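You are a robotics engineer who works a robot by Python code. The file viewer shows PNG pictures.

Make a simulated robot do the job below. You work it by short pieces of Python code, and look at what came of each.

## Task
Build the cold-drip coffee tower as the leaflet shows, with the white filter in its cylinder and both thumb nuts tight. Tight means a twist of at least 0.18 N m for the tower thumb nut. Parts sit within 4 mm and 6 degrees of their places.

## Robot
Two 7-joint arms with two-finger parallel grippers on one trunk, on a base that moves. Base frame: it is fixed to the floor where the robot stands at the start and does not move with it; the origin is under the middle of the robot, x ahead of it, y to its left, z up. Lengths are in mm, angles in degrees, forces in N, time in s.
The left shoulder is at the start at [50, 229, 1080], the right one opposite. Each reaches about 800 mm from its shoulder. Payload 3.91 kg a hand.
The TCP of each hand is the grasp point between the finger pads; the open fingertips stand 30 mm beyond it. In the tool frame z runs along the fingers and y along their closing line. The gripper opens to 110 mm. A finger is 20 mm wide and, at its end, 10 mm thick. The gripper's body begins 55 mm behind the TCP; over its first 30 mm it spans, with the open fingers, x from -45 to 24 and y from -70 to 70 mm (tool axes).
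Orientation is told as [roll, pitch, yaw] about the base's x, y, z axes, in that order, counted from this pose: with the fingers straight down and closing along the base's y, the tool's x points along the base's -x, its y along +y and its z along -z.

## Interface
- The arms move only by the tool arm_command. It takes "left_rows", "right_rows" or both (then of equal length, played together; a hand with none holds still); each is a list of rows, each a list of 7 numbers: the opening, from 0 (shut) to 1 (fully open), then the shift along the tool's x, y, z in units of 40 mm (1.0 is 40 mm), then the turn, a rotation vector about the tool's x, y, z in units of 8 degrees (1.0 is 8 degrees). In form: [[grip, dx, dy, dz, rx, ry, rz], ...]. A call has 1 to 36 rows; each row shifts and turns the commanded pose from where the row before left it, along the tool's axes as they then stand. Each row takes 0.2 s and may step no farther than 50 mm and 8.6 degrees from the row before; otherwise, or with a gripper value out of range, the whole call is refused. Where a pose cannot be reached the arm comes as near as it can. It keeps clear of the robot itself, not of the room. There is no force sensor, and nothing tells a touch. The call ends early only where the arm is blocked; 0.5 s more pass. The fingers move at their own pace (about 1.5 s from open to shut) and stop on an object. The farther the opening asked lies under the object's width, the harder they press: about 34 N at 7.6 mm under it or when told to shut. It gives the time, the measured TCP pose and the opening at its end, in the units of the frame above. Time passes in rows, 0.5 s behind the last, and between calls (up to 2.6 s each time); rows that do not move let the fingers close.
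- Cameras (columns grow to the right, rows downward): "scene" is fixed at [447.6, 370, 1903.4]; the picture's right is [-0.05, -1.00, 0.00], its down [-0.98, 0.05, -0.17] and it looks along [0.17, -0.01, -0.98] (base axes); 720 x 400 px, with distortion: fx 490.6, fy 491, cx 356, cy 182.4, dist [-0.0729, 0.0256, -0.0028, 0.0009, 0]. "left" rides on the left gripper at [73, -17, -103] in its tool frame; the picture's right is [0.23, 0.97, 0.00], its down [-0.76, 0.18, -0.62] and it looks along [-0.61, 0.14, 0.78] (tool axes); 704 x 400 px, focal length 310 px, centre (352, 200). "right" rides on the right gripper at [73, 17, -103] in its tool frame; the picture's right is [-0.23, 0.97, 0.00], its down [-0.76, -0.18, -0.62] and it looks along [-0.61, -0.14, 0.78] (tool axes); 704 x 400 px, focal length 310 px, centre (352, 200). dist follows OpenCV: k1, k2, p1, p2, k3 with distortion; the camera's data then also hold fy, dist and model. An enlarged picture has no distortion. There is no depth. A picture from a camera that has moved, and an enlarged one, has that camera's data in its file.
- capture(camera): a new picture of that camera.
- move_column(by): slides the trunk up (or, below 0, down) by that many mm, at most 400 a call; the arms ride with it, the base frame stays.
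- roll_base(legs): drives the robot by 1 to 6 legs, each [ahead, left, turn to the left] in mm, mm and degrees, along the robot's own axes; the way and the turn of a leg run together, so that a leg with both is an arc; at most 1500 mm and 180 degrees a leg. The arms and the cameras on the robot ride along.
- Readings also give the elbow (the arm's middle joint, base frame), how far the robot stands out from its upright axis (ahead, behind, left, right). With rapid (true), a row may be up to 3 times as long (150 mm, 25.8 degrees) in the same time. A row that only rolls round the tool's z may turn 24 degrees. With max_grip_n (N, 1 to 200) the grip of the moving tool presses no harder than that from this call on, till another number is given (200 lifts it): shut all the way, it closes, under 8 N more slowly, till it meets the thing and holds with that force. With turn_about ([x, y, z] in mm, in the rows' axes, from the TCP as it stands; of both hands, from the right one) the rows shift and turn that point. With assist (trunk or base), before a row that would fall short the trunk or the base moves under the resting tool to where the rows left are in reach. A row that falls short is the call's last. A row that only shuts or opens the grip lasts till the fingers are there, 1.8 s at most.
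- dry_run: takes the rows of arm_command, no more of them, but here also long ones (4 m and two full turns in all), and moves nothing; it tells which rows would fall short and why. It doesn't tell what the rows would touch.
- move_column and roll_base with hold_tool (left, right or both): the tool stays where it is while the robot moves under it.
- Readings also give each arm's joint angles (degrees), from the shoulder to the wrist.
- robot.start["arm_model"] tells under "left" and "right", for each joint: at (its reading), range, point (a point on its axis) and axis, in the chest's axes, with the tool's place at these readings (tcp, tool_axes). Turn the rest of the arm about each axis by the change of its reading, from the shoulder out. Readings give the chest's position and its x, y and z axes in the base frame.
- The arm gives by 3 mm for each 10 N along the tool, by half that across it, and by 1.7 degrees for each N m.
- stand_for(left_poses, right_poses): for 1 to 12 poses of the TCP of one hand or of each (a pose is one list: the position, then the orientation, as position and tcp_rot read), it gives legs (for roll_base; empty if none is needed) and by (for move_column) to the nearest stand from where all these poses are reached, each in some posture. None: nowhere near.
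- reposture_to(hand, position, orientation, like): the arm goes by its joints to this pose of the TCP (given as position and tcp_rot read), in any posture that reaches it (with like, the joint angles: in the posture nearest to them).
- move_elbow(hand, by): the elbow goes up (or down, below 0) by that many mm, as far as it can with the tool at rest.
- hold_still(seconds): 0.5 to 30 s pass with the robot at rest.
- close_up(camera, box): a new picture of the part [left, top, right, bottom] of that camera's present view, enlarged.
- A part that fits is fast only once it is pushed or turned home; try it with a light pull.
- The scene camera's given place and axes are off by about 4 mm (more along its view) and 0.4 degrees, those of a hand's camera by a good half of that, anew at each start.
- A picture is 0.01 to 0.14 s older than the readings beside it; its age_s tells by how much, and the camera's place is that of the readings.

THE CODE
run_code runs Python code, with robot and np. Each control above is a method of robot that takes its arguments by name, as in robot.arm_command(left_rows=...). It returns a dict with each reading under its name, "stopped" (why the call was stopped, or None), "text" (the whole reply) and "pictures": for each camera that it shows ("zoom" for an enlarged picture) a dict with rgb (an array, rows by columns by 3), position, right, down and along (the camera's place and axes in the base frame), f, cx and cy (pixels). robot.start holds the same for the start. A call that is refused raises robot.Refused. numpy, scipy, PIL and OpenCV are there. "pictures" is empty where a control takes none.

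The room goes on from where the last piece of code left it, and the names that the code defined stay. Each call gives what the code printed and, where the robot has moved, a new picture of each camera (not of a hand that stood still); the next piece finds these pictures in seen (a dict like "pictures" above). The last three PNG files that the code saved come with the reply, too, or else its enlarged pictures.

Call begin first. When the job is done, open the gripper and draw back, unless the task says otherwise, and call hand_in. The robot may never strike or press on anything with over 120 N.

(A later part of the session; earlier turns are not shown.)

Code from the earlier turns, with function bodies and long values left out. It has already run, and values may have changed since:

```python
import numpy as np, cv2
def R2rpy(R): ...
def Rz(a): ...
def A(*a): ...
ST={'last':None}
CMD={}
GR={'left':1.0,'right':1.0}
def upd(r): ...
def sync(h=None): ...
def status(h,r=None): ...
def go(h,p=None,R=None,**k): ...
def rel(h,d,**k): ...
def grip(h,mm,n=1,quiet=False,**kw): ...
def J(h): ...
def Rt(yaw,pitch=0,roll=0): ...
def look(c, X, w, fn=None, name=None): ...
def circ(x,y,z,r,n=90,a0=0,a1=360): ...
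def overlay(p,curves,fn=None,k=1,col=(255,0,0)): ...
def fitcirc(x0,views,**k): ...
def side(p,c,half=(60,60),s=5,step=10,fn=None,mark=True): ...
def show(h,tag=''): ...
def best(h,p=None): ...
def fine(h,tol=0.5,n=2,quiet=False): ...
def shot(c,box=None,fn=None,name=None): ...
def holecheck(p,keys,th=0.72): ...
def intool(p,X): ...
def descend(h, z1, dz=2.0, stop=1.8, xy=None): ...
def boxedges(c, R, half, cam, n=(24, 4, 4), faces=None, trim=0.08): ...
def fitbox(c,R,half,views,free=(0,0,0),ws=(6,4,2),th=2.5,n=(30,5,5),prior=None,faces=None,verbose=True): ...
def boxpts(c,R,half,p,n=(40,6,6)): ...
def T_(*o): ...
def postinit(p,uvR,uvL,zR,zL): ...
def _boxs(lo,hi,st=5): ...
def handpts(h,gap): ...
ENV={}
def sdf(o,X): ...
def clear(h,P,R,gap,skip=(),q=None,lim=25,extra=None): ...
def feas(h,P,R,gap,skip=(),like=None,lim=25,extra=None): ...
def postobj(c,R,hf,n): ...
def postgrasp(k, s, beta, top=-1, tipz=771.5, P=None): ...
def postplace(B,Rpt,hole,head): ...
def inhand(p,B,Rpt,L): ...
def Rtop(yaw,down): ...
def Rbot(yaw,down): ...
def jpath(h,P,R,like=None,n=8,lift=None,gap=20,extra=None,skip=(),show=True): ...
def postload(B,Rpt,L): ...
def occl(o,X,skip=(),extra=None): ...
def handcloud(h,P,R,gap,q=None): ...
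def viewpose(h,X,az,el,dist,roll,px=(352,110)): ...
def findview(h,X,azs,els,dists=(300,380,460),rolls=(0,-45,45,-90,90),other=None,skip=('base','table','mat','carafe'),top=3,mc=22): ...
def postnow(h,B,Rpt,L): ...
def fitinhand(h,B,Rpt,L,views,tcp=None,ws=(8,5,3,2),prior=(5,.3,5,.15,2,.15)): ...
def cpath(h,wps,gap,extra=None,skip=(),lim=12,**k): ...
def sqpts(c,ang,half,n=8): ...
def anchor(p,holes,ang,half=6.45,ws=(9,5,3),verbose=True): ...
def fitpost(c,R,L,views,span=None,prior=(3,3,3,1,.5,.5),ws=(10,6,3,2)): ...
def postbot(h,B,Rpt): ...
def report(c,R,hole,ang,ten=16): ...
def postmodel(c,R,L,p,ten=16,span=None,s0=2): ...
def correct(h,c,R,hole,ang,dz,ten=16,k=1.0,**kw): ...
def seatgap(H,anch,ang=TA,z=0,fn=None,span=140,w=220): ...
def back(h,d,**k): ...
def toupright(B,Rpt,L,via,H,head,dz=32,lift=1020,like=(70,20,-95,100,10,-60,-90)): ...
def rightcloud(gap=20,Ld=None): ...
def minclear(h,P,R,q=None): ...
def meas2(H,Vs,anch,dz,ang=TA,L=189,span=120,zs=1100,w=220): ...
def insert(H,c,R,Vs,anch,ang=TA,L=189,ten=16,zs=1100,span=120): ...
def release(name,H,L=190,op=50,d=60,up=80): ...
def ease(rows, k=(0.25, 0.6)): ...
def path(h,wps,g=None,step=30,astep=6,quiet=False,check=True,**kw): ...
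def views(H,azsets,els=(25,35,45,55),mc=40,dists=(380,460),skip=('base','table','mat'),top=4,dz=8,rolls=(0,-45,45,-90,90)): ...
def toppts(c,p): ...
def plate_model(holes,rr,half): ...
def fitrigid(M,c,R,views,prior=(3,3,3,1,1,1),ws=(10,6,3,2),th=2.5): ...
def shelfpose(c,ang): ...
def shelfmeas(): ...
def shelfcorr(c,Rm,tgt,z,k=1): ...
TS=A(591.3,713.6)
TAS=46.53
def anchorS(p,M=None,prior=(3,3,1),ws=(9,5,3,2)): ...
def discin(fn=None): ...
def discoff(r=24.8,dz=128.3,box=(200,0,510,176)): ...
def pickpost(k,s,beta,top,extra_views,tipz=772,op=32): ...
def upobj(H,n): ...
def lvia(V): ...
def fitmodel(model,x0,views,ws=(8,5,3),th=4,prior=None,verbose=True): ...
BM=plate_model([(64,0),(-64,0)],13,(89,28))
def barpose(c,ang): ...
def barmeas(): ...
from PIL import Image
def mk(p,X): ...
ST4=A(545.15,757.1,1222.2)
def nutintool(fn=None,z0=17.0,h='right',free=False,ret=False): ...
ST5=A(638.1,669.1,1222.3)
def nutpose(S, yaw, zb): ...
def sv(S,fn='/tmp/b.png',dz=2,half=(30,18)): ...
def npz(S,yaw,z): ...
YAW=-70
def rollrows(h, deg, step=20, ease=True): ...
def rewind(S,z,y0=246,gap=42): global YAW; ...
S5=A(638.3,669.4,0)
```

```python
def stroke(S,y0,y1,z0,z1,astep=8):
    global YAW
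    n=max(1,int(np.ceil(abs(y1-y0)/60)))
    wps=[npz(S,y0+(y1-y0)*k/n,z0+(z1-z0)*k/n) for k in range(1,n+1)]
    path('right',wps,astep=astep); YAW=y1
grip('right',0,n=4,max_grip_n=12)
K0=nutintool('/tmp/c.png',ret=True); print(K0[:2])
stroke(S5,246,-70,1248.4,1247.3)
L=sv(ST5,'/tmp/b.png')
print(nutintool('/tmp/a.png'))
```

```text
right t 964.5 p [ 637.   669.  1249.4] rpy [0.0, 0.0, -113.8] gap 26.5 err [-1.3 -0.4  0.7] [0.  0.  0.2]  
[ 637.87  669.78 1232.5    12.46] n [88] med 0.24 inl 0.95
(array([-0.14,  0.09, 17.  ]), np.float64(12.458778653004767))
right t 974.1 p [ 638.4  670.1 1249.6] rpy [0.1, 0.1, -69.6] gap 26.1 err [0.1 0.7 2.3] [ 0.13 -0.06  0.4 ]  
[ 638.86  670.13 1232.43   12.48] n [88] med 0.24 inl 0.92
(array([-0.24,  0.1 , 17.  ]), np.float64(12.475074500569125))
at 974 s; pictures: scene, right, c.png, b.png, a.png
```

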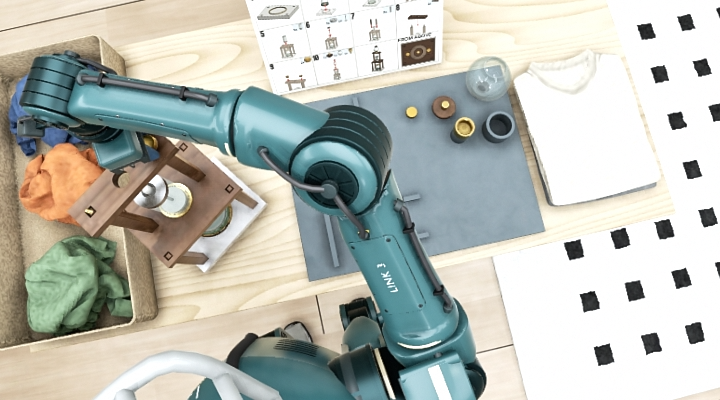

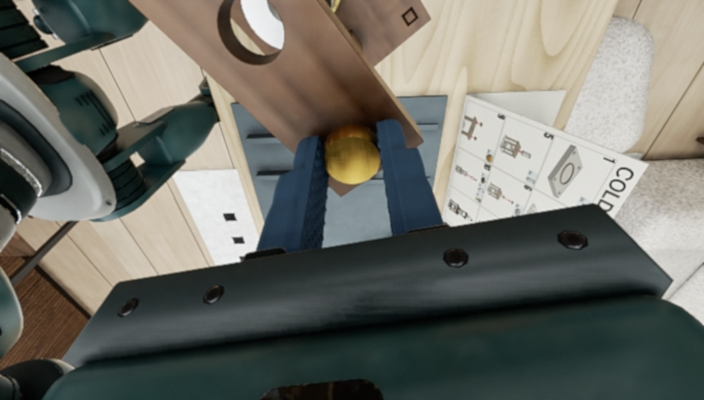

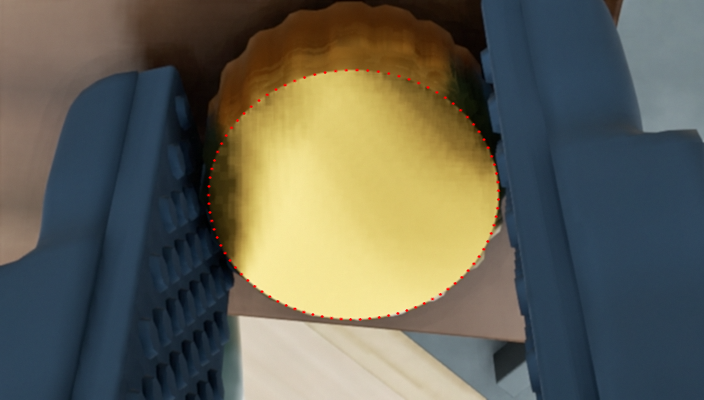

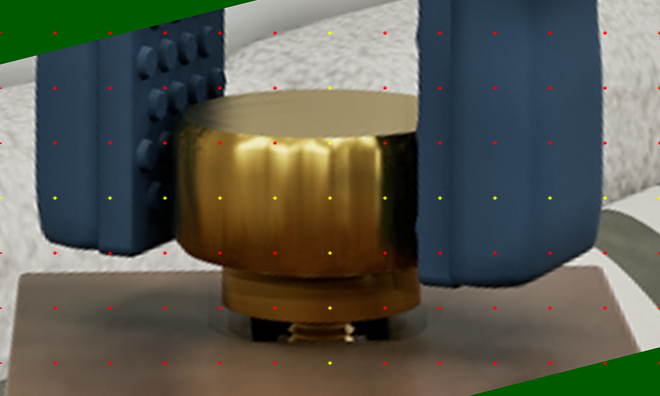

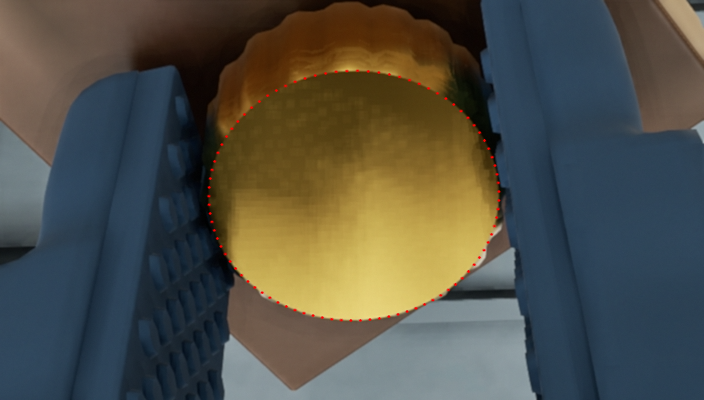

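```python
rewind(S5,1247.9)
grip('right',0,n=4,max_grip_n=12)
stroke(S5,246,-70,1247.7,1246.7)
L=sv(ST5,'/tmp/b.png')
print(nutintool('/tmp/a.png'))
```

```text
right t 979.0 p [ 638.2  670.  1249.9] rpy [0.2, 0.1, -113.6] gap 42.1 err [-0.1  0.6  2. ] [ 0.01 -0.22  0.4 ]  
right t 981.1 p [ 637.9  669.9 1249.9] rpy [0.1, 0.2, -113.9] gap 26.1 err [-0.4  0.5  2. ] [ 0.14 -0.17  0.1 ]  
right t 991.4 p [ 636.4  669.3 1250. ] rpy [0.2, 0.1, -69.5] gap 26.1 err [-1.9 -0.1  3.3] [ 0.16 -0.15  0.5 ]  
[ 637.16  669.71 1232.4    12.45] n [88] med 0.25 inl 0.9
(array([-0.33,  0.15, 17.  ]), np.float64(12.450380200721325))
at 991 s; pictures: scene, b.png, a.png
```

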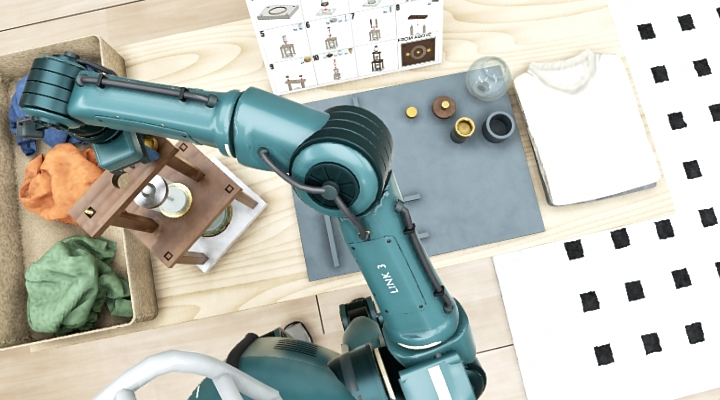

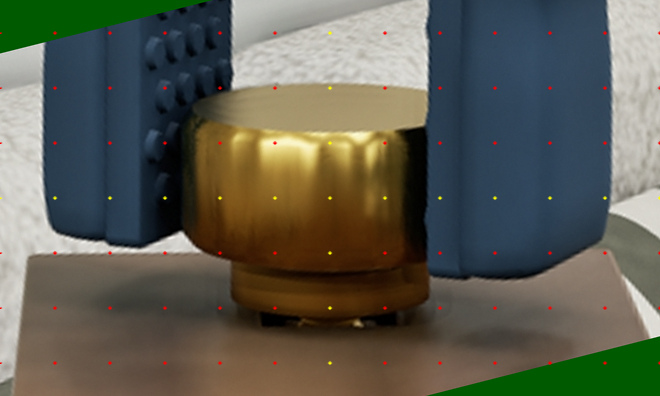

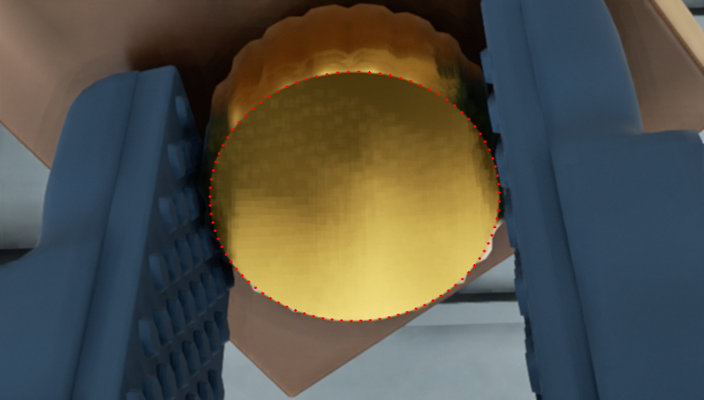

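```python
go('right',A(S5[0],S5[1],1245.2),Rt(YAW,0,0))
L=sv(ST5,'/tmp/a.png')
grip('right',42)
L=sv(ST5,'/tmp/b.png')
```

```text
right t 992.1 p [ 637.3  669.3 1250.1] rpy [0.2, 0.1, -69.5] gap 26.1 err [-1.  -0.1  4.9] [ 0.16 -0.15  0.5 ]  
right t 993.3 p [ 637.   670.8 1247.8] rpy [0.2, 0.1, -69.5] gap 42.3 err [-1.3  1.4  2.6] [ 0.16 -0.15  0.5 ]
at 993 s; pictures: scene, right, a.png, b.png
```

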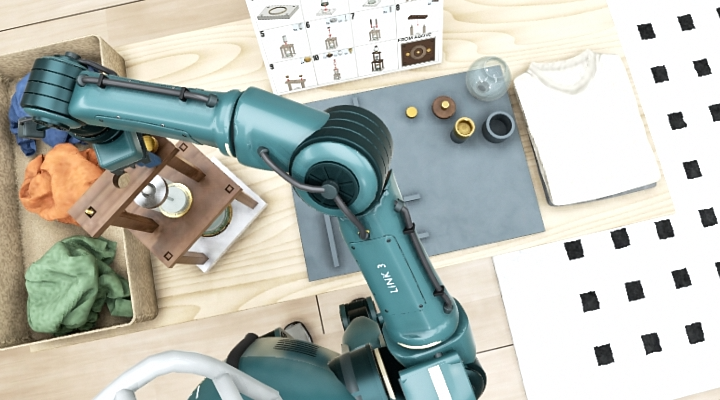

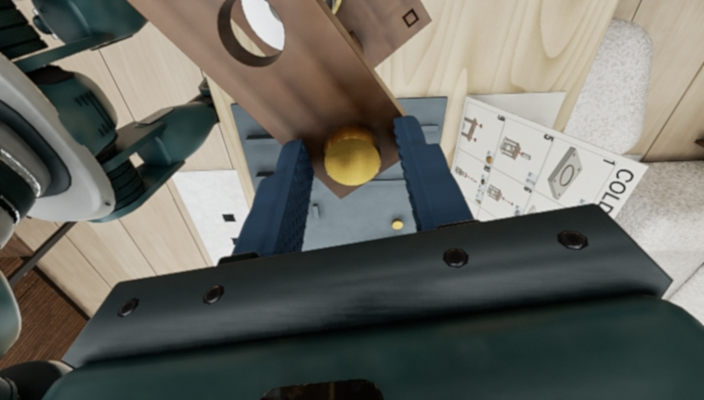

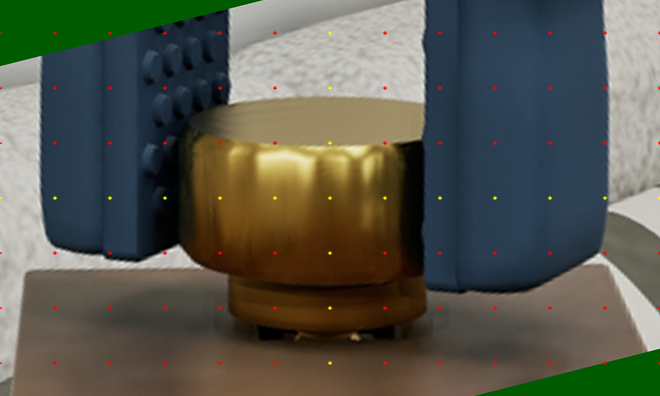

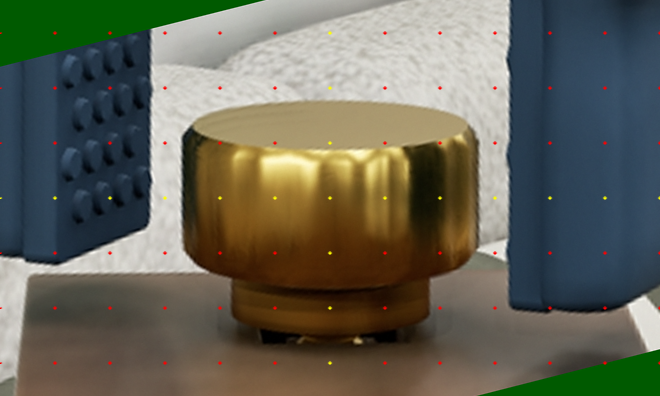

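```python
rewind(S5,1245.5)
print(best('right'))
grip('right',0,n=4,max_grip_n=12)
stroke(S5,246,-70,1244.3,1243.3)
L=sv(ST5,'/tmp/b.png')
print(nutintool('/tmp/a.png'))
```

```text
right t 997.8 p [ 637.4  669.8 1247.7] rpy [0.1, 0.1, -113.5] gap 42.3 err [-0.9  0.4  2.2] [ 0.05 -0.13  0.5 ]  
(array([ 637.6 ,  670.27, 1248.3 ]), array([[ 0.4 ,  0.92,  0.  ],
       [ 0.92, -0.4 ,  0.  ],
       [ 0.  ,  0.  , -1.  ]]))
right t 1000.0 p [ 637.4  669.2 1247. ] rpy [0.1, 0.2, -113.5] gap 26.3 err [-0.9 -0.2  1.5] [ 0.14 -0.17  0.5 ]  
right t 1009.4 p [ 637.4  670.4 1246.2] rpy [0.2, -0.2, -69.4] gap 26.3 err [-0.9  1.   2.9] [-0.12 -0.26  0.6 ]  
[ 638.33  670.14 1229.43   12.5 ] n [89] med 0.23 inl 0.93
(array([-0.19,  0.06, 17.  ]), np.float64(12.497060614190373))
at 1009 s; pictures: scene, right, b.png, a.png
```

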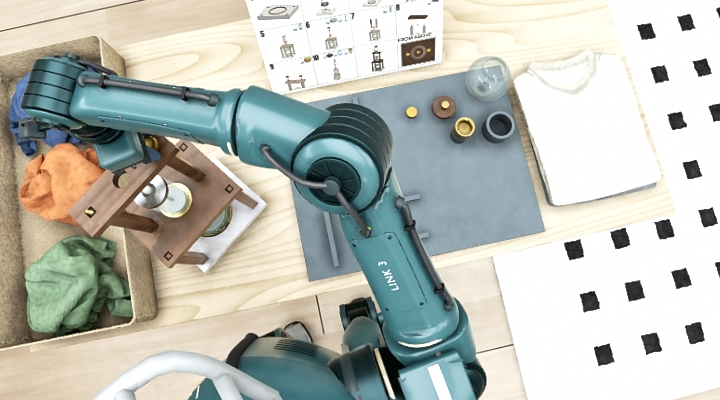

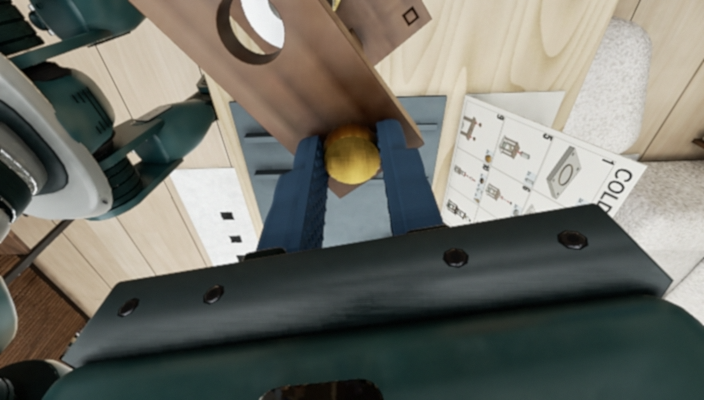

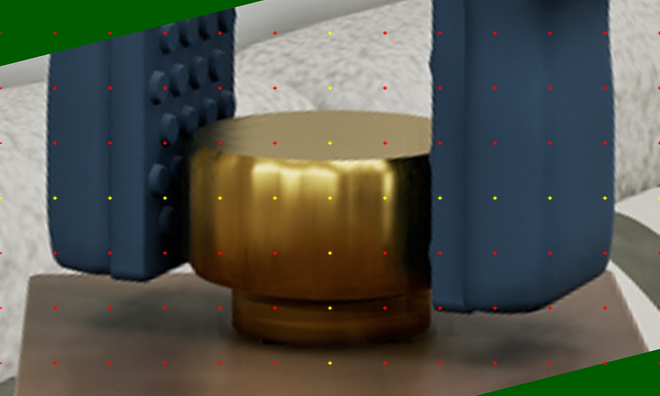

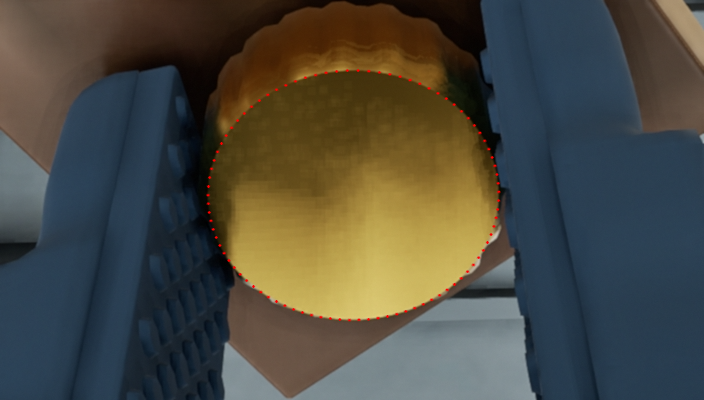

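```python
import cv2
def kshot():
    r=robot.close_up(camera='right',box=[312,112,392,157.45])
    return r['pictures']['zoom']['rgb']
def lshot(S):
    L=look('left',A(S[0],S[1],1222),90)
    return L['rgb']
def montage(ims,fn,cols=3,k=0.5,labels=None):
    t=[]
    for i,im in enumerate(ims):
        a=cv2.resize(np.ascontiguousarray(im),None,fx=k,fy=k,interpolation=cv2.INTER_AREA)
        if labels: cv2.putText(a,str(labels[i]),(4,16),cv2.FONT_HERSHEY_SIMPLEX,0.5,(255,255,255),1,cv2.LINE_AA)
        t.append(a)
    while len(t)%cols: t.append(np.zeros_like(t[0]))
    Image.fromarray(np.vstack([np.hstack(t[i:i+cols]) for i in range(0,len(t),cols)])).save(fn)
def steps(S,n,dy,z,pitch=1.0,left=True):
    global YAW
    ks=[kshot()]; ls=[lshot(S)] if left else []; lab=[YAW]
    for i in range(n):
        z-=pitch*dy/360
        P,R=npz(S,YAW-dy,z); path('right',[(P,R)],astep=6,quiet=True); YAW-=dy
        r=ST['last']; e=(r['right_tcp_rot'][2]-YAW+180)%360-180
        print(f"yaw {YAW:.1f} lag {e:.2f} gap {r['right_finger_gap']} p {np.round(r['right_position'],1)} rp {r['right_tcp_rot'][:2]}")
        ks.append(kshot()); lab.append(YAW)
        if left: ls.append(lshot(S))
    montage(ks,'/tmp/k.png',labels=lab)
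    if left: montage(ls,'/tmp/l.png',labels=lab)
    return z
rewind(S5,1244.6)
grip('right',0,n=4,max_grip_n=12)
zc=steps(S5,8,22,1243.4)
```

```text
right t 1014.5 p [ 636.1  669.8 1246.7] rpy [0.2, 0.1, -113.1] gap 42.2 err [-2.2  0.4  2.1] [ 0.01 -0.22  0.9 ]  
right t 1016.7 p [ 636.1  669.8 1246.7] rpy [0.1, 0.1, -113.6] gap 26.2 err [-2.2  0.4  2.1] [ 0.05 -0.13  0.4 ]  
yaw 224.0 lag 0.60 gap 26.2 p [ 635.9  669.5 1246.7] rp [0.2, 0.2]
yaw 202.0 lag 0.50 gap 26.2 p [ 636.   670.  1246.6] rp [0.1, 0.1]
yaw 180.0 lag 0.60 gap 26.2 p [ 635.6  669.6 1246.5] rp [0.0, 0.3]
yaw 158.0 lag 0.50 gap 26.2 p [ 637.7  670.2 1245.8] rp [-0.1, 0.1]
yaw 136.0 lag 0.40 gap 26.2 p [ 637.2  669.9 1245.8] rp [-0.2, 0.2]
yaw 114.0 lag 0.40 gap 26.2 p [ 637.8  670.7 1245.7] rp [-0.1, 0.2]
yaw 92.0 lag 0.60 gap 26.2 p [ 637.8  670.3 1245.6] rp [-0.2, 0.1]
yaw 70.0 lag 0.70 gap 26.2 p [ 637.3  669.1 1245.9] rp [-0.1, -0.1]
at 1028 s; pictures: scene, right, k.png, l.png
```

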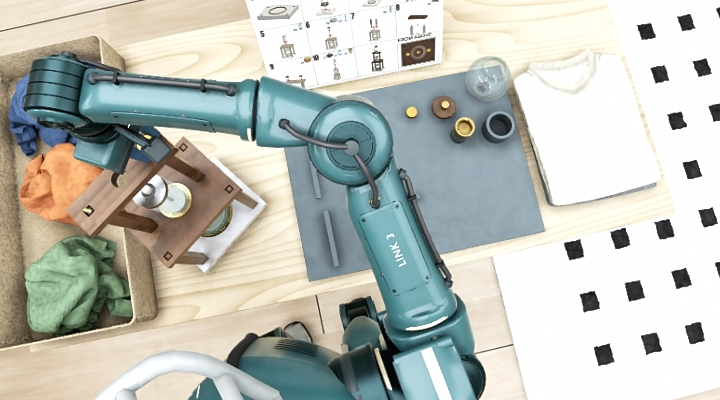

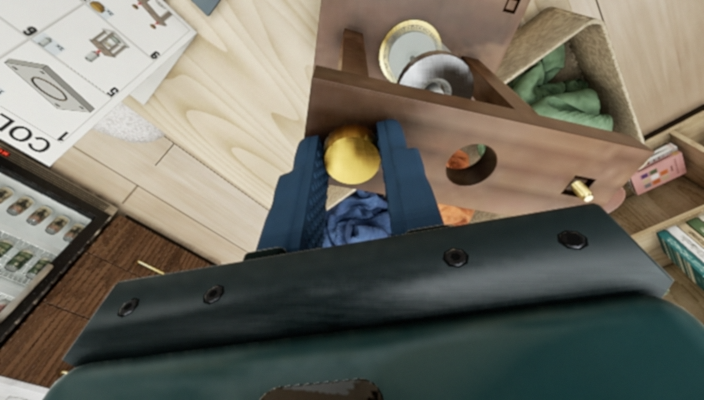

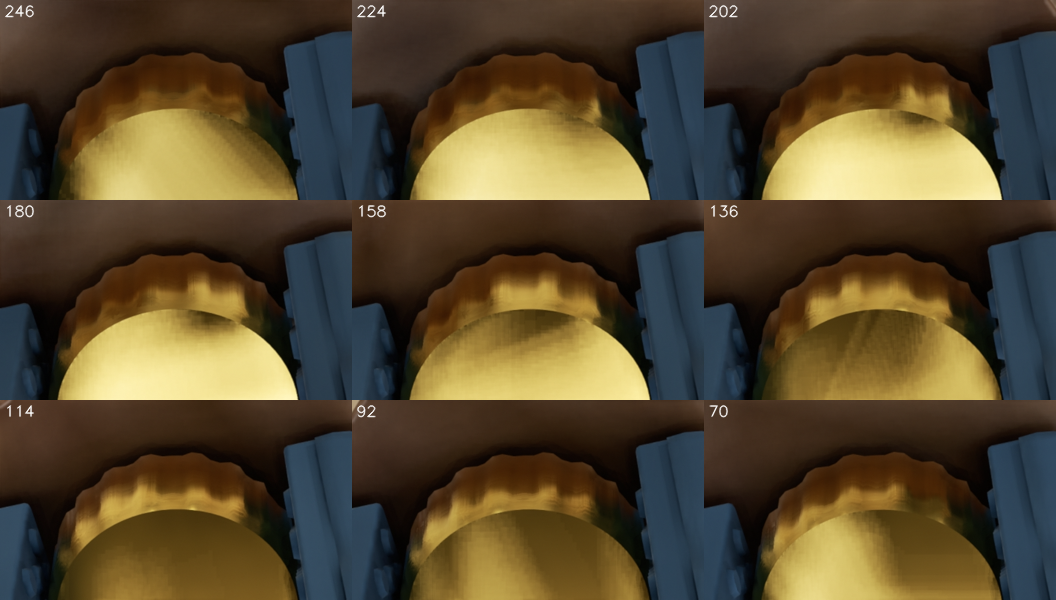

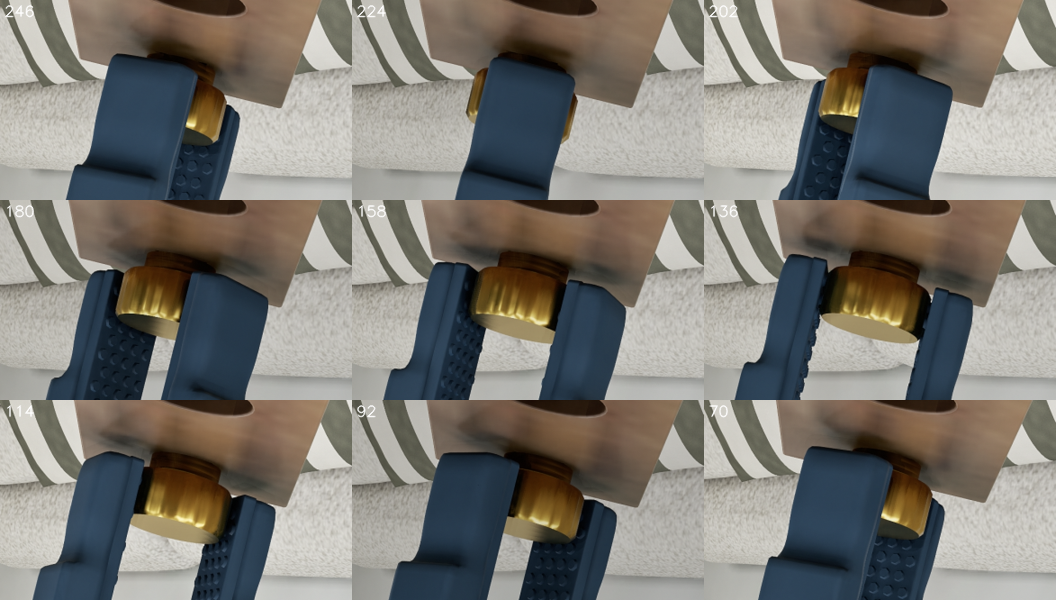

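```python
def lshot(S):
    L=look('left',A(*TS,1218),170)
    return L['rgb']
zc=steps(S5,5,8,zc)
```

```text
yaw 62.0 lag 0.60 gap 26.2 p [ 637.5  669.5 1245.9] rp [-0.1, 0.0]
yaw 54.0 lag 0.70 gap 26.1 p [ 637.4  668.9 1245.9] rp [-0.2, -0.2]
yaw 46.0 lag 0.70 gap 26.1 p [ 637.3  669.  1245.8] rp [-0.2, -0.1]
yaw 38.0 lag 0.40 gap 26.1 p [ 637.2  668.6 1245.8] rp [-0.1, 0.0]
yaw 30.0 lag 0.90 gap 26.1 p [ 637.4  669.2 1245.9] rp [0.0, 0.1]
at 1033 s; pictures: scene, right, k.png, l.png
```

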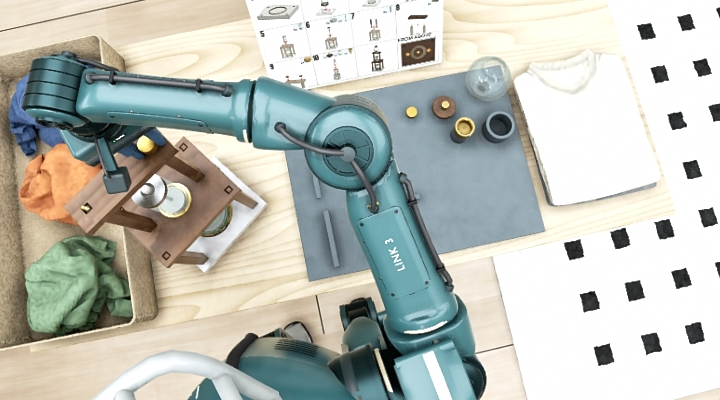

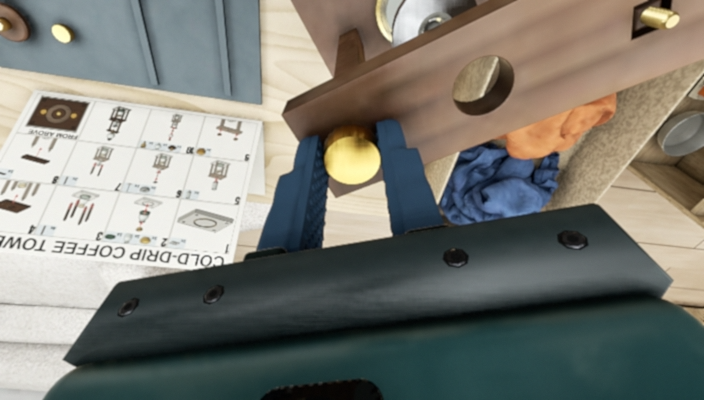

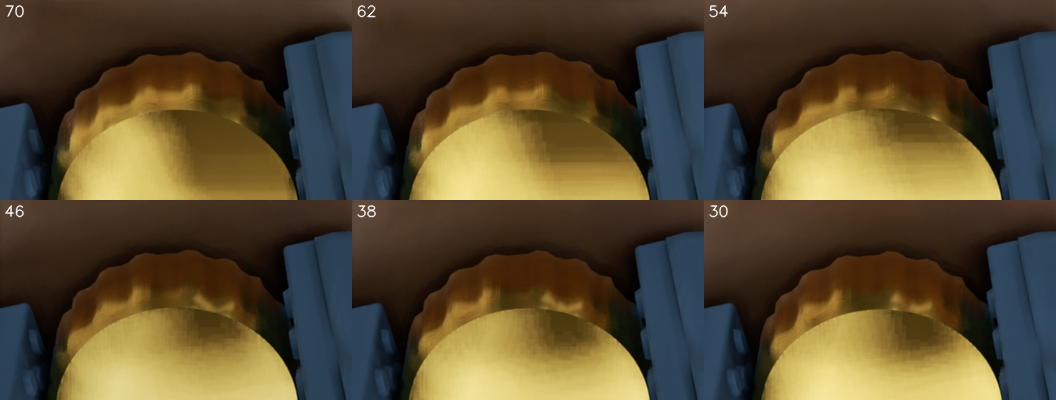

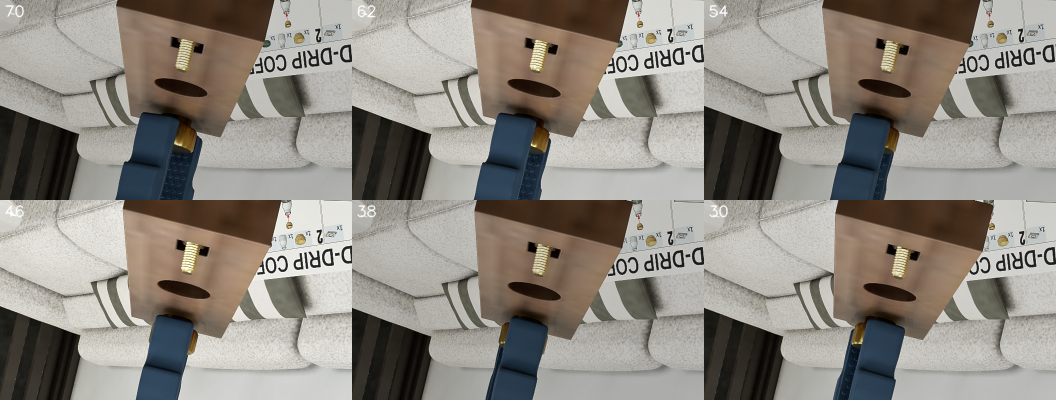

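```python
go('right',A(S5[0],S5[1],1244.6),Rt(YAW,0,0),quiet=True)
grip('right',44)
robot.hold_still(seconds=1)
def studpic(S,fn,w=70):
    L=look('left',A(S[0],S[1],1218),w)
    side(L,A(S[0],S[1],1218),half=(35,18),s=9,step=5,fn=fn)
    return L
studpic(ST4,'/tmp/a.png',90); studpic(ST5,'/tmp/b.png',90)
p=shot('right')
print(fitrigid(BM,A(*TS,1203),Rz(TAS+90),[p]) if False else '')
print(type(BM), (len(BM), BM[0] if not isinstance(BM,np.ndarray) else BM.shape))
```

```text
right t 1035.4 p [ 639.7  670.9 1247.9] rpy [0.3, -0.1, 30.4] gap 44.1 err [1.4 1.5 3.3] [0.31 0.06 0.4 ]  

<class 'tuple'> (2, array([[ 70.5 ,  -4.55,   0.  ],
       [ 70.5 ,  -3.03,   0.  ],
       [ 70.5 ,  -1.52,   0.  ],
       [ 70.5 ,   0.  ,   0.  ],
       [ 70.5 ,   1.52,   0.  ],
       [ 70.5 ,   3.03,   0.  ],
       [ 70.5 ,   4.55,   0.  ],
       [ 68.55,   6.5 ,   0.  ],
       [ 67.03,   6.5 ,   0.  ],
       [ 65.52,   6.5 ,   0.  ],
       [ 64.  ,   6.5 ,   0.  ],
       [ 62.48,   6.5 ,   0.  ],
       [ 60.97,   6.5 ,   0.  ],
       [ 59.45,   6.5 ,   0.  ],
       [ 57.5 ,   4.55,   0.  ],
       [ 57.5 ,   3.03,   0.  ],
       [ 57.5 ,   1.52,   0.  ],
       [ 57.5 ,   0.  ,   0.  ],
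       [ 57.5 ,  -1.52,   0.  ],
       [ 57.5 ,  -3.03,   0.  ],
       [ 57.5 ,  -4.55,   0.  ],
       [ 59.45,  -6.5 ,   0.  ],
       [ 60.97,  -6.5 ,   0.  ],
       [ 62.48,  -6.5 ,   0.  ],
       [ 64.  ,  -6.5 ,   0.  ],
       [ 65.52,  -6.5 ,   0.  ],
       [ 67.03,  -6.5 ,   0.  ],
       [ 68.55,  -6.5 ,   0.  ],
       [-57.5 ,  -4.55,   0.  ],
       [-57.5 ,  -3.03,   0.  ],
       [-57.5 ,  -1.52,   0.  ],
       [-57.5 ,   0.  ,   0.  ],
       [-57.5 ,   1.52,   0.  ],
       [-57.5 ,   3.03,   0.  ],
       [-57.5 ,   4.55,   0.  ],
       [-59.45,   6.5 ,   0.  ],
       [-60.97,   6.5 ,   0.  ],
       [-62.48,   6.5 ,   0.  ],
       [-64.  ,   6.5 ,   0.  ],
       [-65.52,   6.5 ,   0.  ],
       [-67.03,   6.5 ,   0.  ],
       [-68.55,   6.5 ,   0.  ],
       [-70.5 ,   4.55,   0.  ],
       [-70.5 ,   3.03,   0.  ],
       [-70.5 ,   1.52,   0.  ],
       [-70.5 ,   0.  ,   0.  ],
       [-70.5 ,  -1.52,   0.  ],
       [-70.5 ,  -3.03,   0.  ],
       [-70.5 ,  -4.55,   0.  ],
       [-68.55,  -6.5 ,   0.  ],
       [-67.03,  -6.5 ,   0.  ],
       [-65.52,  -6.5 ,   0.  ],
       [-64.  ,  -6.5 ,   0.  ],
       [-62.48,  -6.5 ,   0.  ],
       [-60.97,  -6.5 ,   0.  ],
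       [-59.45,  -6.5 ,   0.  ],
       [ 13.  ,   0.  ,   0.  ],
       [ 12.84,   2.03,   0.  ],
       [ 12.36,   4.02,   0.  ],
       [ 11.58,   5.9 ,   0.  ],
       [ 10.52,   7.64,   0.  ],
       [  9.19,   9.19,   0.  ],
       [  7.64,  10.52,   0.  ],
       [  5.9 ,  11.58,   0.  ],
       [  4.02,  12.36,   0.  ],
       [  2.03,  12.84,   0.  ],
       [  0.  ,  13.  ,   0.  ],
       [ -2.03,  12.84,   0.  ],
       [ -4.02,  12.36,   0.  ],
       [ -5.9 ,  11.58,   0.  ],
       [ -7.64,  10.52,   0.  ],
       [ -9.19,   9.19,   0.  ],
       [-10.52,   7.64,   0.  ],
       [-11.58,   5.9 ,   0.  ],
       [-12.36,   4.02,   0.  ],
       [-12.84,   2.03,   0.  ],
       [-13.  ,   0.  ,   0.  ],
       [-12.84,  -2.03,   0.  ],
       [-12.36,  -4.02,   0.  ],
       [-11.58,  -5.9 ,   0.  ],
       [-10.52,  -7.64,   0.  ],
       [ -9.19,  -9.19,   0.  ],
       [ -7.64, -10.52,   0.  ],
       [ -5.9 , -11.58,   0.  ],
       [ -4.02, -12.36,   0.  ],
       [ -2.03, -12.84,   0.  ],
       [ -0.  , -13.  ,   0.  ],
       [  2.03, -12.84,   0.  ],
       [  4.02, -12.36,   0.  ],
       [  5.9 , -11.58,   0.  ],
       [  7.64, -10.52,   0.  ],
       [  9.19,  -9.19,   0.  ],
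       [ 10.52,  -7.64,   0.  ],
       [ 11.58,  -5.9 ,   0.  ],
       [ 12.36,  -4.02,   0.  ],
       [ 12.84,  -2.03,   0.  ],
       [ 89.  , -25.2 ,   0.  ],
       [ 89.  , -21.84,   0.  ],
       [ 89.  , -18.48,   0.  ],
       [ 89.  , -15.12,   0.  ],
       [ 89.  , -11.76,   0.  ],
       [ 89.  ,  -8.4 ,   0.  ],
       [ 89.  ,  -5.04,   0.  ],
       [ 89.  ,  -1.68,   0.  ],
       [ 89.  ,   1.68,   0.  ],
       [ 89.  ,   5.04,   0.  ],
       [ 89.  ,   8.4 ,   0.  ],
       [ 89.  ,  11.76,   0.  ],
       [ 89.  ,  15.12,   0.  ],
       [ 89.  ,  18.48,   0.  ],
       [ 89.  ,  21.84,   0.  ],
       [ 89.  ,  25.2 ,   0.  ],
       [ 80.1 ,  28.  ,   0.  ],
       [ 69.42,  28.  ,   0.  ],
       [ 58.74,  28.  ,   0.  ],
       [ 48.06,  28.  ,   0.  ],
       [ 37.38,  28.  ,   0.  ],
       [ 26.7 ,  28.  ,   0.  ],
       [ 16.02,  28.  ,   0.  ],
       [  5.34,  28.  ,   0.  ],
       [ -5.34,  28.  ,   0.  ],
       [-16.02,  28.  ,   0.  ],
       [-26.7 ,  28.  ,   0.  ],
       [-37.38,  28.  ,   0.  ],
       [-48.06,  28.  ,   0.  ],
       [-58.74,  28.  ,   0.  ],
       [-69.42,  28.  ,   0.  ],
       [-80.1 ,  28.  ,   0.  ],
       [-89.  ,  25.2 ,   0.  ],
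       [-89.  ,  21.84,   0.  ],
       [-89.  ,  18.48,   0.  ],
       [-89.  ,  15.12,   0.  ],
       [-89.  ,  11.76,   0.  ],
       [-89.  ,   8.4 ,   0.  ],
       [-89.  ,   5.04,   0.  ],
       [-89.  ,   1.68,   0.  ],
       [-89.  ,  -1.68,   0.  ],
       [-89.  ,  -5.04,   0.  ],
       [-89.  ,  -8.4 ,   0.  ],
       [-89.  , -11.76,   0.  ],
       [-89.  , -15.12,   0.  ],
       [-89.  , -18.48,   0.  ],
       [-89.  , -21.84,   0.  ],
       [-89.  , -25.2 ,   0.  ],
       [-80.1 , -28.  ,   0.  ],
       [-69.42, -28.  ,   0.  ],
       [-58.74, -28.  ,   0.  ],
       [-48.06, -28.  ,   0.  ],
       [-37.38, -28.  ,   0.  ],
       [-26.7 , -28.  ,   0.  ],
       [-16.02, -28.  ,   0.  ],
       [ -5.34, -28.  ,   0.  ],
       [  5.34, -28.  ,   0.  ],
       [ 16.02, -28.  ,   0.  ],
       [ 26.7 , -28.  ,   0.  ],
       [ 37.38, -28.  ,   0.  ],
       [ 48.06, -28.  ,   0.  ],
       [ 58.74, -28.  ,   0.  ],
       [ 69.42, -28.  ,   0.  ],
       [ 80.1 , -28.  ,   0.  ]]))
at 1036 s; pictures: scene, right, a.png, b.png
```

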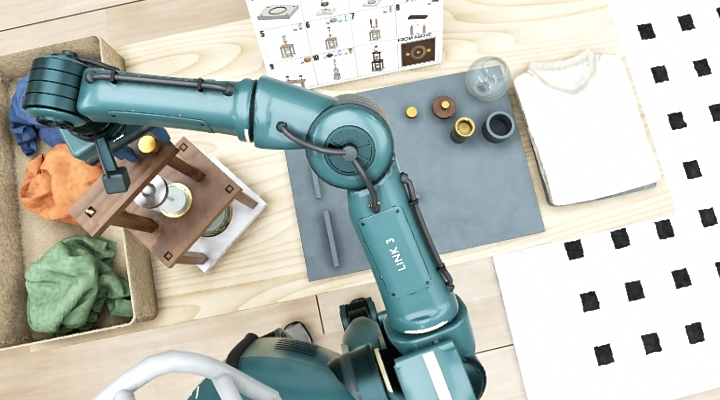

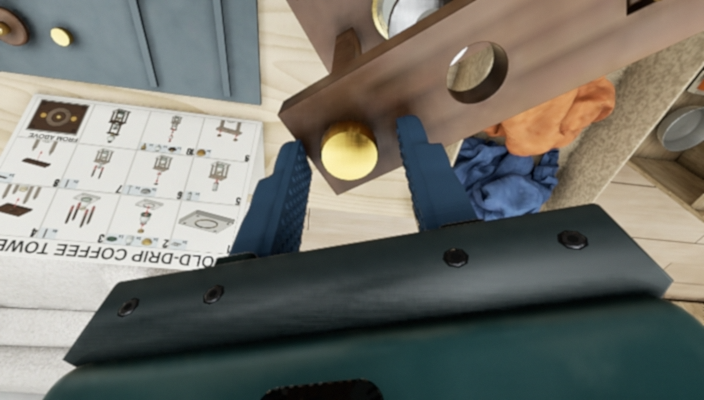

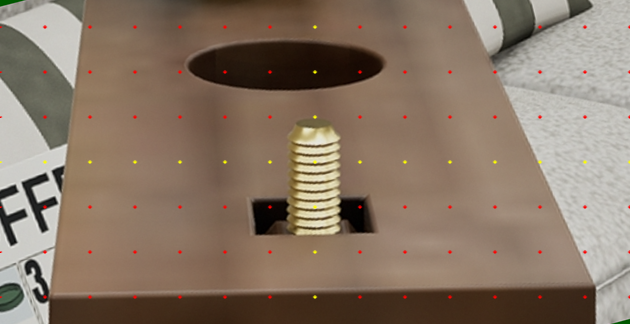

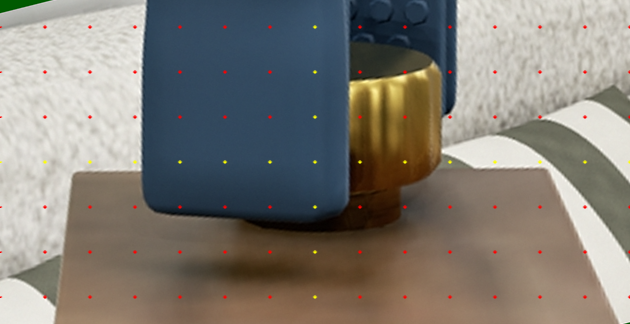

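```python
sync('right')
rel('right',(0,0,45),step=12)
ENV['nutR']=('cyl',ST5[0],ST5[1],1212,1231,14)
cpath('right',[(A(690,520,1285),Rt(55,0,0)),(A(740,330,1080),Rt(65,0,0)),(A(810.5,231,880),Rt(70,0,0)),(A(810.5,231,836),Rt(70,0,0))],44,skip=('nut2',),lim=10)
fine('right'); J('right')
N2c=look('right',A(810.5,231,785),60)
f=fitcirc([810.5,231.2,786.7,12.48],[N2c],prior=(3,3,0.05,0.3)); print(f)
overlay(N2c,[circ(*f)],fn='/tmp/a.png')
print(intool(N2c,A(*f[:3])))
```

```text
right t 1037.6 p [ 638.   670.1 1293.8] rpy [0.2, -0.1, 30.4] gap 44.1 err [-1.7 -0.8  0.9] [-0.09 -0.05 -0.  ]  
clear []
right t 1043.7 p [810.  229.4 837.9] rpy [-0.2, 0.0, 70.0] gap 44.1 err [-0.5 -1.6  1.9] [-0.07 -0.19 -0.  ]  
fine right [810.51 230.46 836.39] [-0.2   0.12 70.09] err [ 0.01 -0.54  0.39] [-0.18 -0.15  0.09]
right [73.9, 48.7, -113.2, 60.6, 98.2, -54.0, -40.9] elbow [584.4, 128.6, 1196.3] chest [205.1, 481.5, 1267.5]
[811.94 230.8  786.7   12.51] n [90] med 0.11 inl 1.0
[811.94 230.8  786.7   12.51]
[-0.92 -1.06 49.69]
at 1045 s; pictures: scene, right, a.png
```

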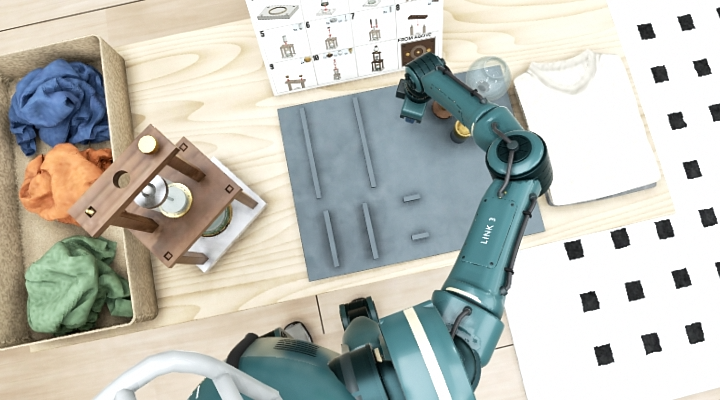

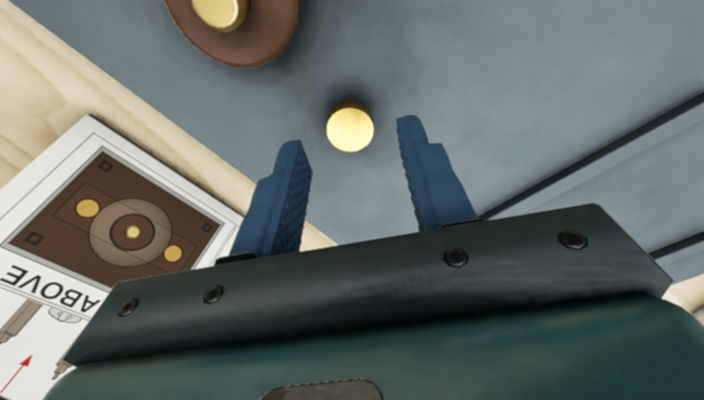

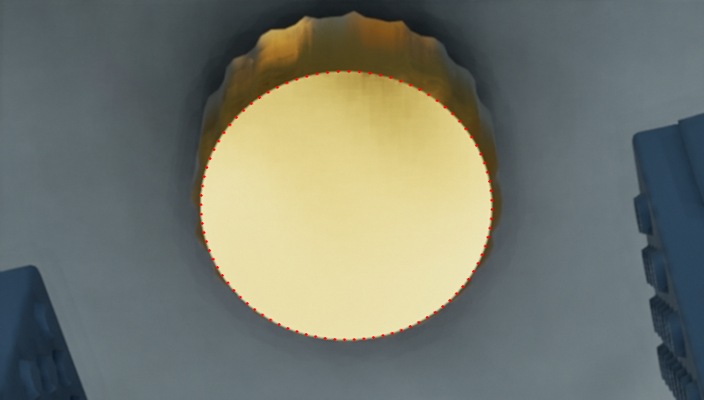

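```python
go('right',A(811.8,230.8,803.3),Rt(70,0,0),step=10)
fine('right')
p=look('right',A(811.8,230.8,785),60)
f=fitcirc([811.9,230.8,786.7,12.48],[p],prior=(3,3,0.05,0.3)); print(f, intool(p,A(*f[:3])))
overlay(p,[circ(*f)],fn='/tmp/a.png')
```

```text
right t 1046.4 p [813.7 231.6 803.4] rpy [-0.2, 0.0, 70.0] gap 44.1 err [1.9 0.8 0.1] [-0.07 -0.19 -0.  ]  
fine right [810.96 230.39 802.84] [-0.09 -0.28 70.18] err [-0.84 -0.41 -0.46] [ 0.24 -0.18  0.18]
[811.73 230.8  786.7   12.39] n [89] med 0.23 inl 0.99
[811.73 230.8  786.7   12.39] [-0.57 -0.56 16.14]
at 1048 s; pictures: scene, right, a.png
```

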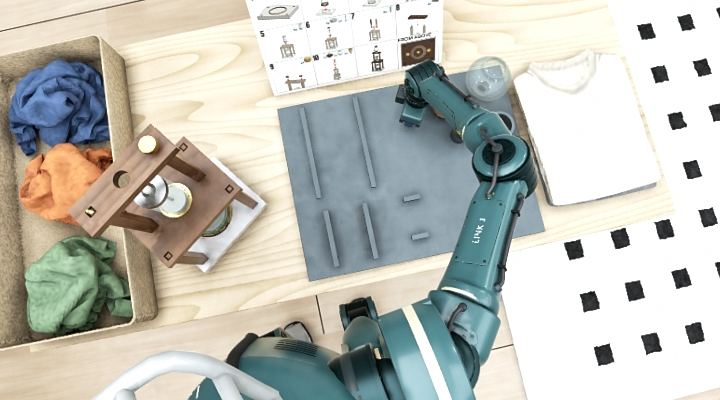

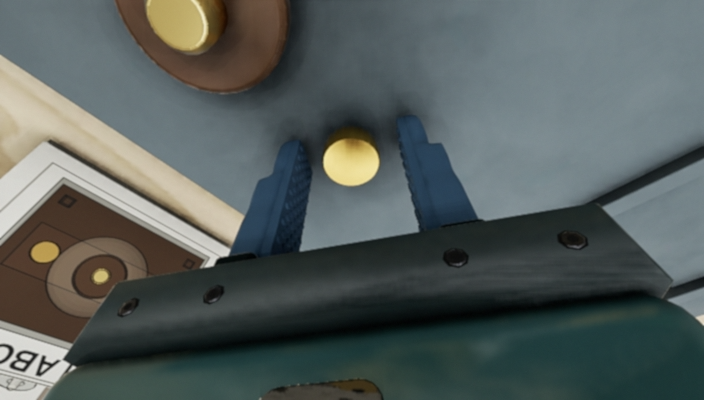

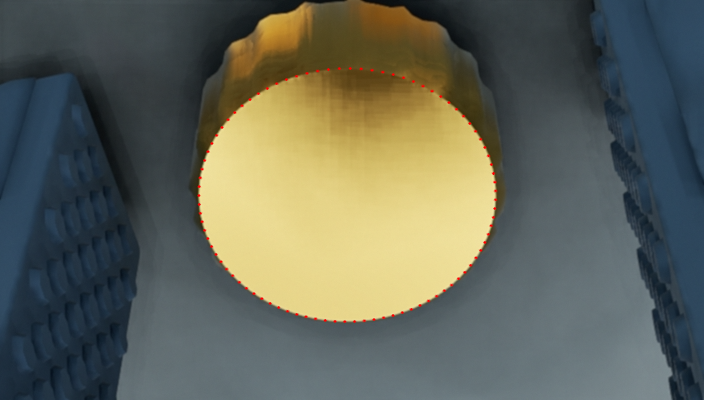

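```python
rel('right',(0.8,0.75,0),step=3)
print(nutintool())
grip('right',30,max_grip_n=200); grip('right',0,n=3)
rel('right',(0,0,15),step=5); robot.hold_still(seconds=2)
print(nutintool('/tmp/a.png'), nutintool(free=True))
rel('right',(0,0,30),step=10); robot.hold_still(seconds=1)
print(nutintool())
```

```text
right t 1048.5 p [813.3 229.5 803.3] rpy [-0.1, -0.2, 70.2] gap 44.1 err [ 0.7  -2.05  0.  ] [ 0.15 -0.16  0.2 ]  
[812.5  229.85 786.66  12.47] n [89] med 0.2 inl 0.98
(array([ 0.2,  0. , 17. ]), np.float64(12.469426922600986))
right t 1049.1 p [813.4 229.3 803.4] rpy [0.2, 0.1, 70.1] gap 29.9 err [ 0.8  -2.25  0.1 ] [-0.03  0.22  0.1 ]  
right t 1050.1 p [813.4 229.4 803.4] rpy [0.2, 0.1, 70.1] gap 26.1 err [ 0.8  -2.15  0.1 ] [-0.03  0.22  0.1 ]  
right t 1051.1 p [814.4 230.4 819.3] rpy [0.1, 0.1, 70.1] gap 26.1 err [ 1.8  -1.15  1.  ] [-0.06  0.13  0.1 ]  
[814.18 231.06 802.23  12.45] n [89] med 0.23 inl 0.99
[814.28 231.23 801.9   12.48] n [89] med 0.21 inl 0.99
(array([ 0.18,  0.12, 17.  ]), np.float64(12.446997923713777)) (array([-0.01,  0.07, 17.33]), np.float64(12.479860844032082))
right t 1054.1 p [813.2 230.  848.8] rpy [0.2, 0.1, 70.1] gap 26.1 err [ 0.6  -1.55  0.5 ] [-0.03  0.22  0.1 ]  
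[812.66 229.89 832.58  12.46] n [90] med 0.23 inl 0.99
(array([ 0.18,  0.12, 17.  ]), np.float64(12.457574918118471))
at 1055 s; pictures: scene, right, a.png
```

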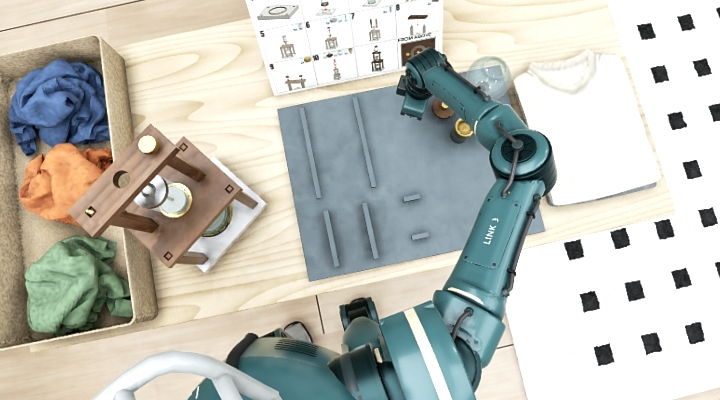

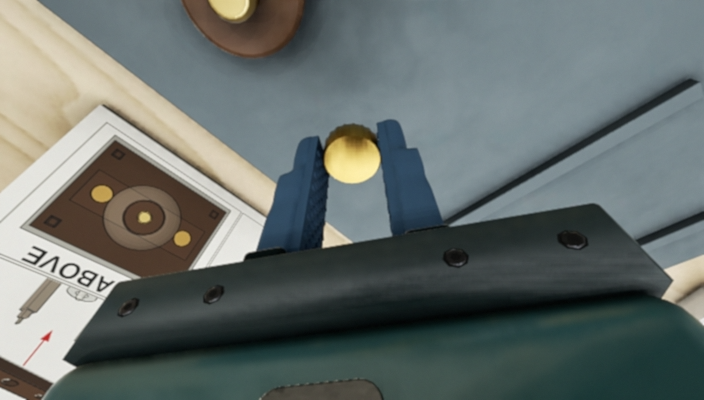

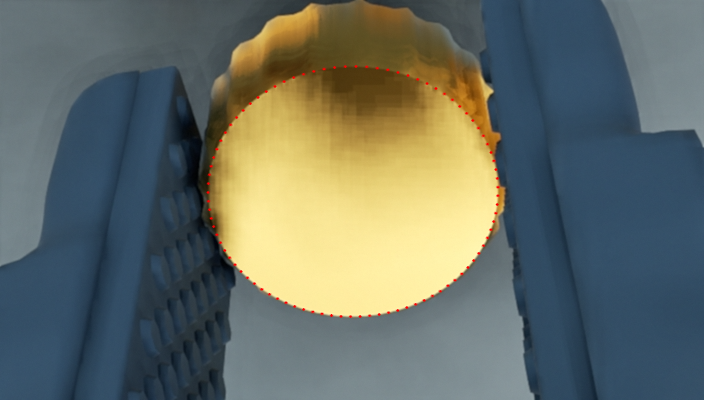

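```python
ENV.pop('nut2',None)
sync('left')
PL,RL=CMD['left'][:2]
cpath('left',[(PL+A(-14,14,-25),RL)],110)
J('left')
cpath('right',[(A(800,240,920),Rt(70,0,0)),(A(730,340,1090),Rt(80,0,0)),(A(690,520,1295),Rt(110,0,0)),(A(ST4[0],ST4[1],1292),Rt(160,0,0))],26,step=22)
fine('right'); J('right')
print(nutintool())
H1=look('right',ST4,50,fn='/tmp/a.png')
L1=look('left',ST4+A(0,0,20),110,fn='/tmp/b.png')
```

```text
clear []
left t 1056.2 p [ 418.1  903.2 1281.8] rpy [-5.3, -54.5, -46.9] gap 109.8 err [ 1.6  0.  -1.2] [-0.15 -0.14  0.1 ]  
left [82.8, 102.0, -60.0, 113.9, 145.5, -77.3, -49.9] elbow [46.8, 992.5, 1286.1] chest [205.3, 480.5, 1269.9]
clear []
right t 1065.5 p [ 546.8  756.5 1292.4] rpy [-0.1, -0.2, 159.9] gap 25.7 err [ 1.65 -0.6   0.4 ] [ 0.16  0.15 -0.1 ]  
fine right [ 544.97  756.98 1293.34] [  0.05   0.13 159.99] err [-0.18 -0.12  1.34] [-0.09 -0.1  -0.01]
right [118.4, -19.0, -85.3, 49.3, 113.8, -103.5, -70.2] elbow [526.4, 468.7, 1405.1] chest [205.3, 479.3, 1268.2]
[ 545.25  756.73 1276.34   12.43] n [88] med 0.28 inl 0.98
(array([ 0.32,  0.13, 17.  ]), np.float64(12.431659756324885))
at 1067 s; pictures: scene, right, left, a.png, b.png
```

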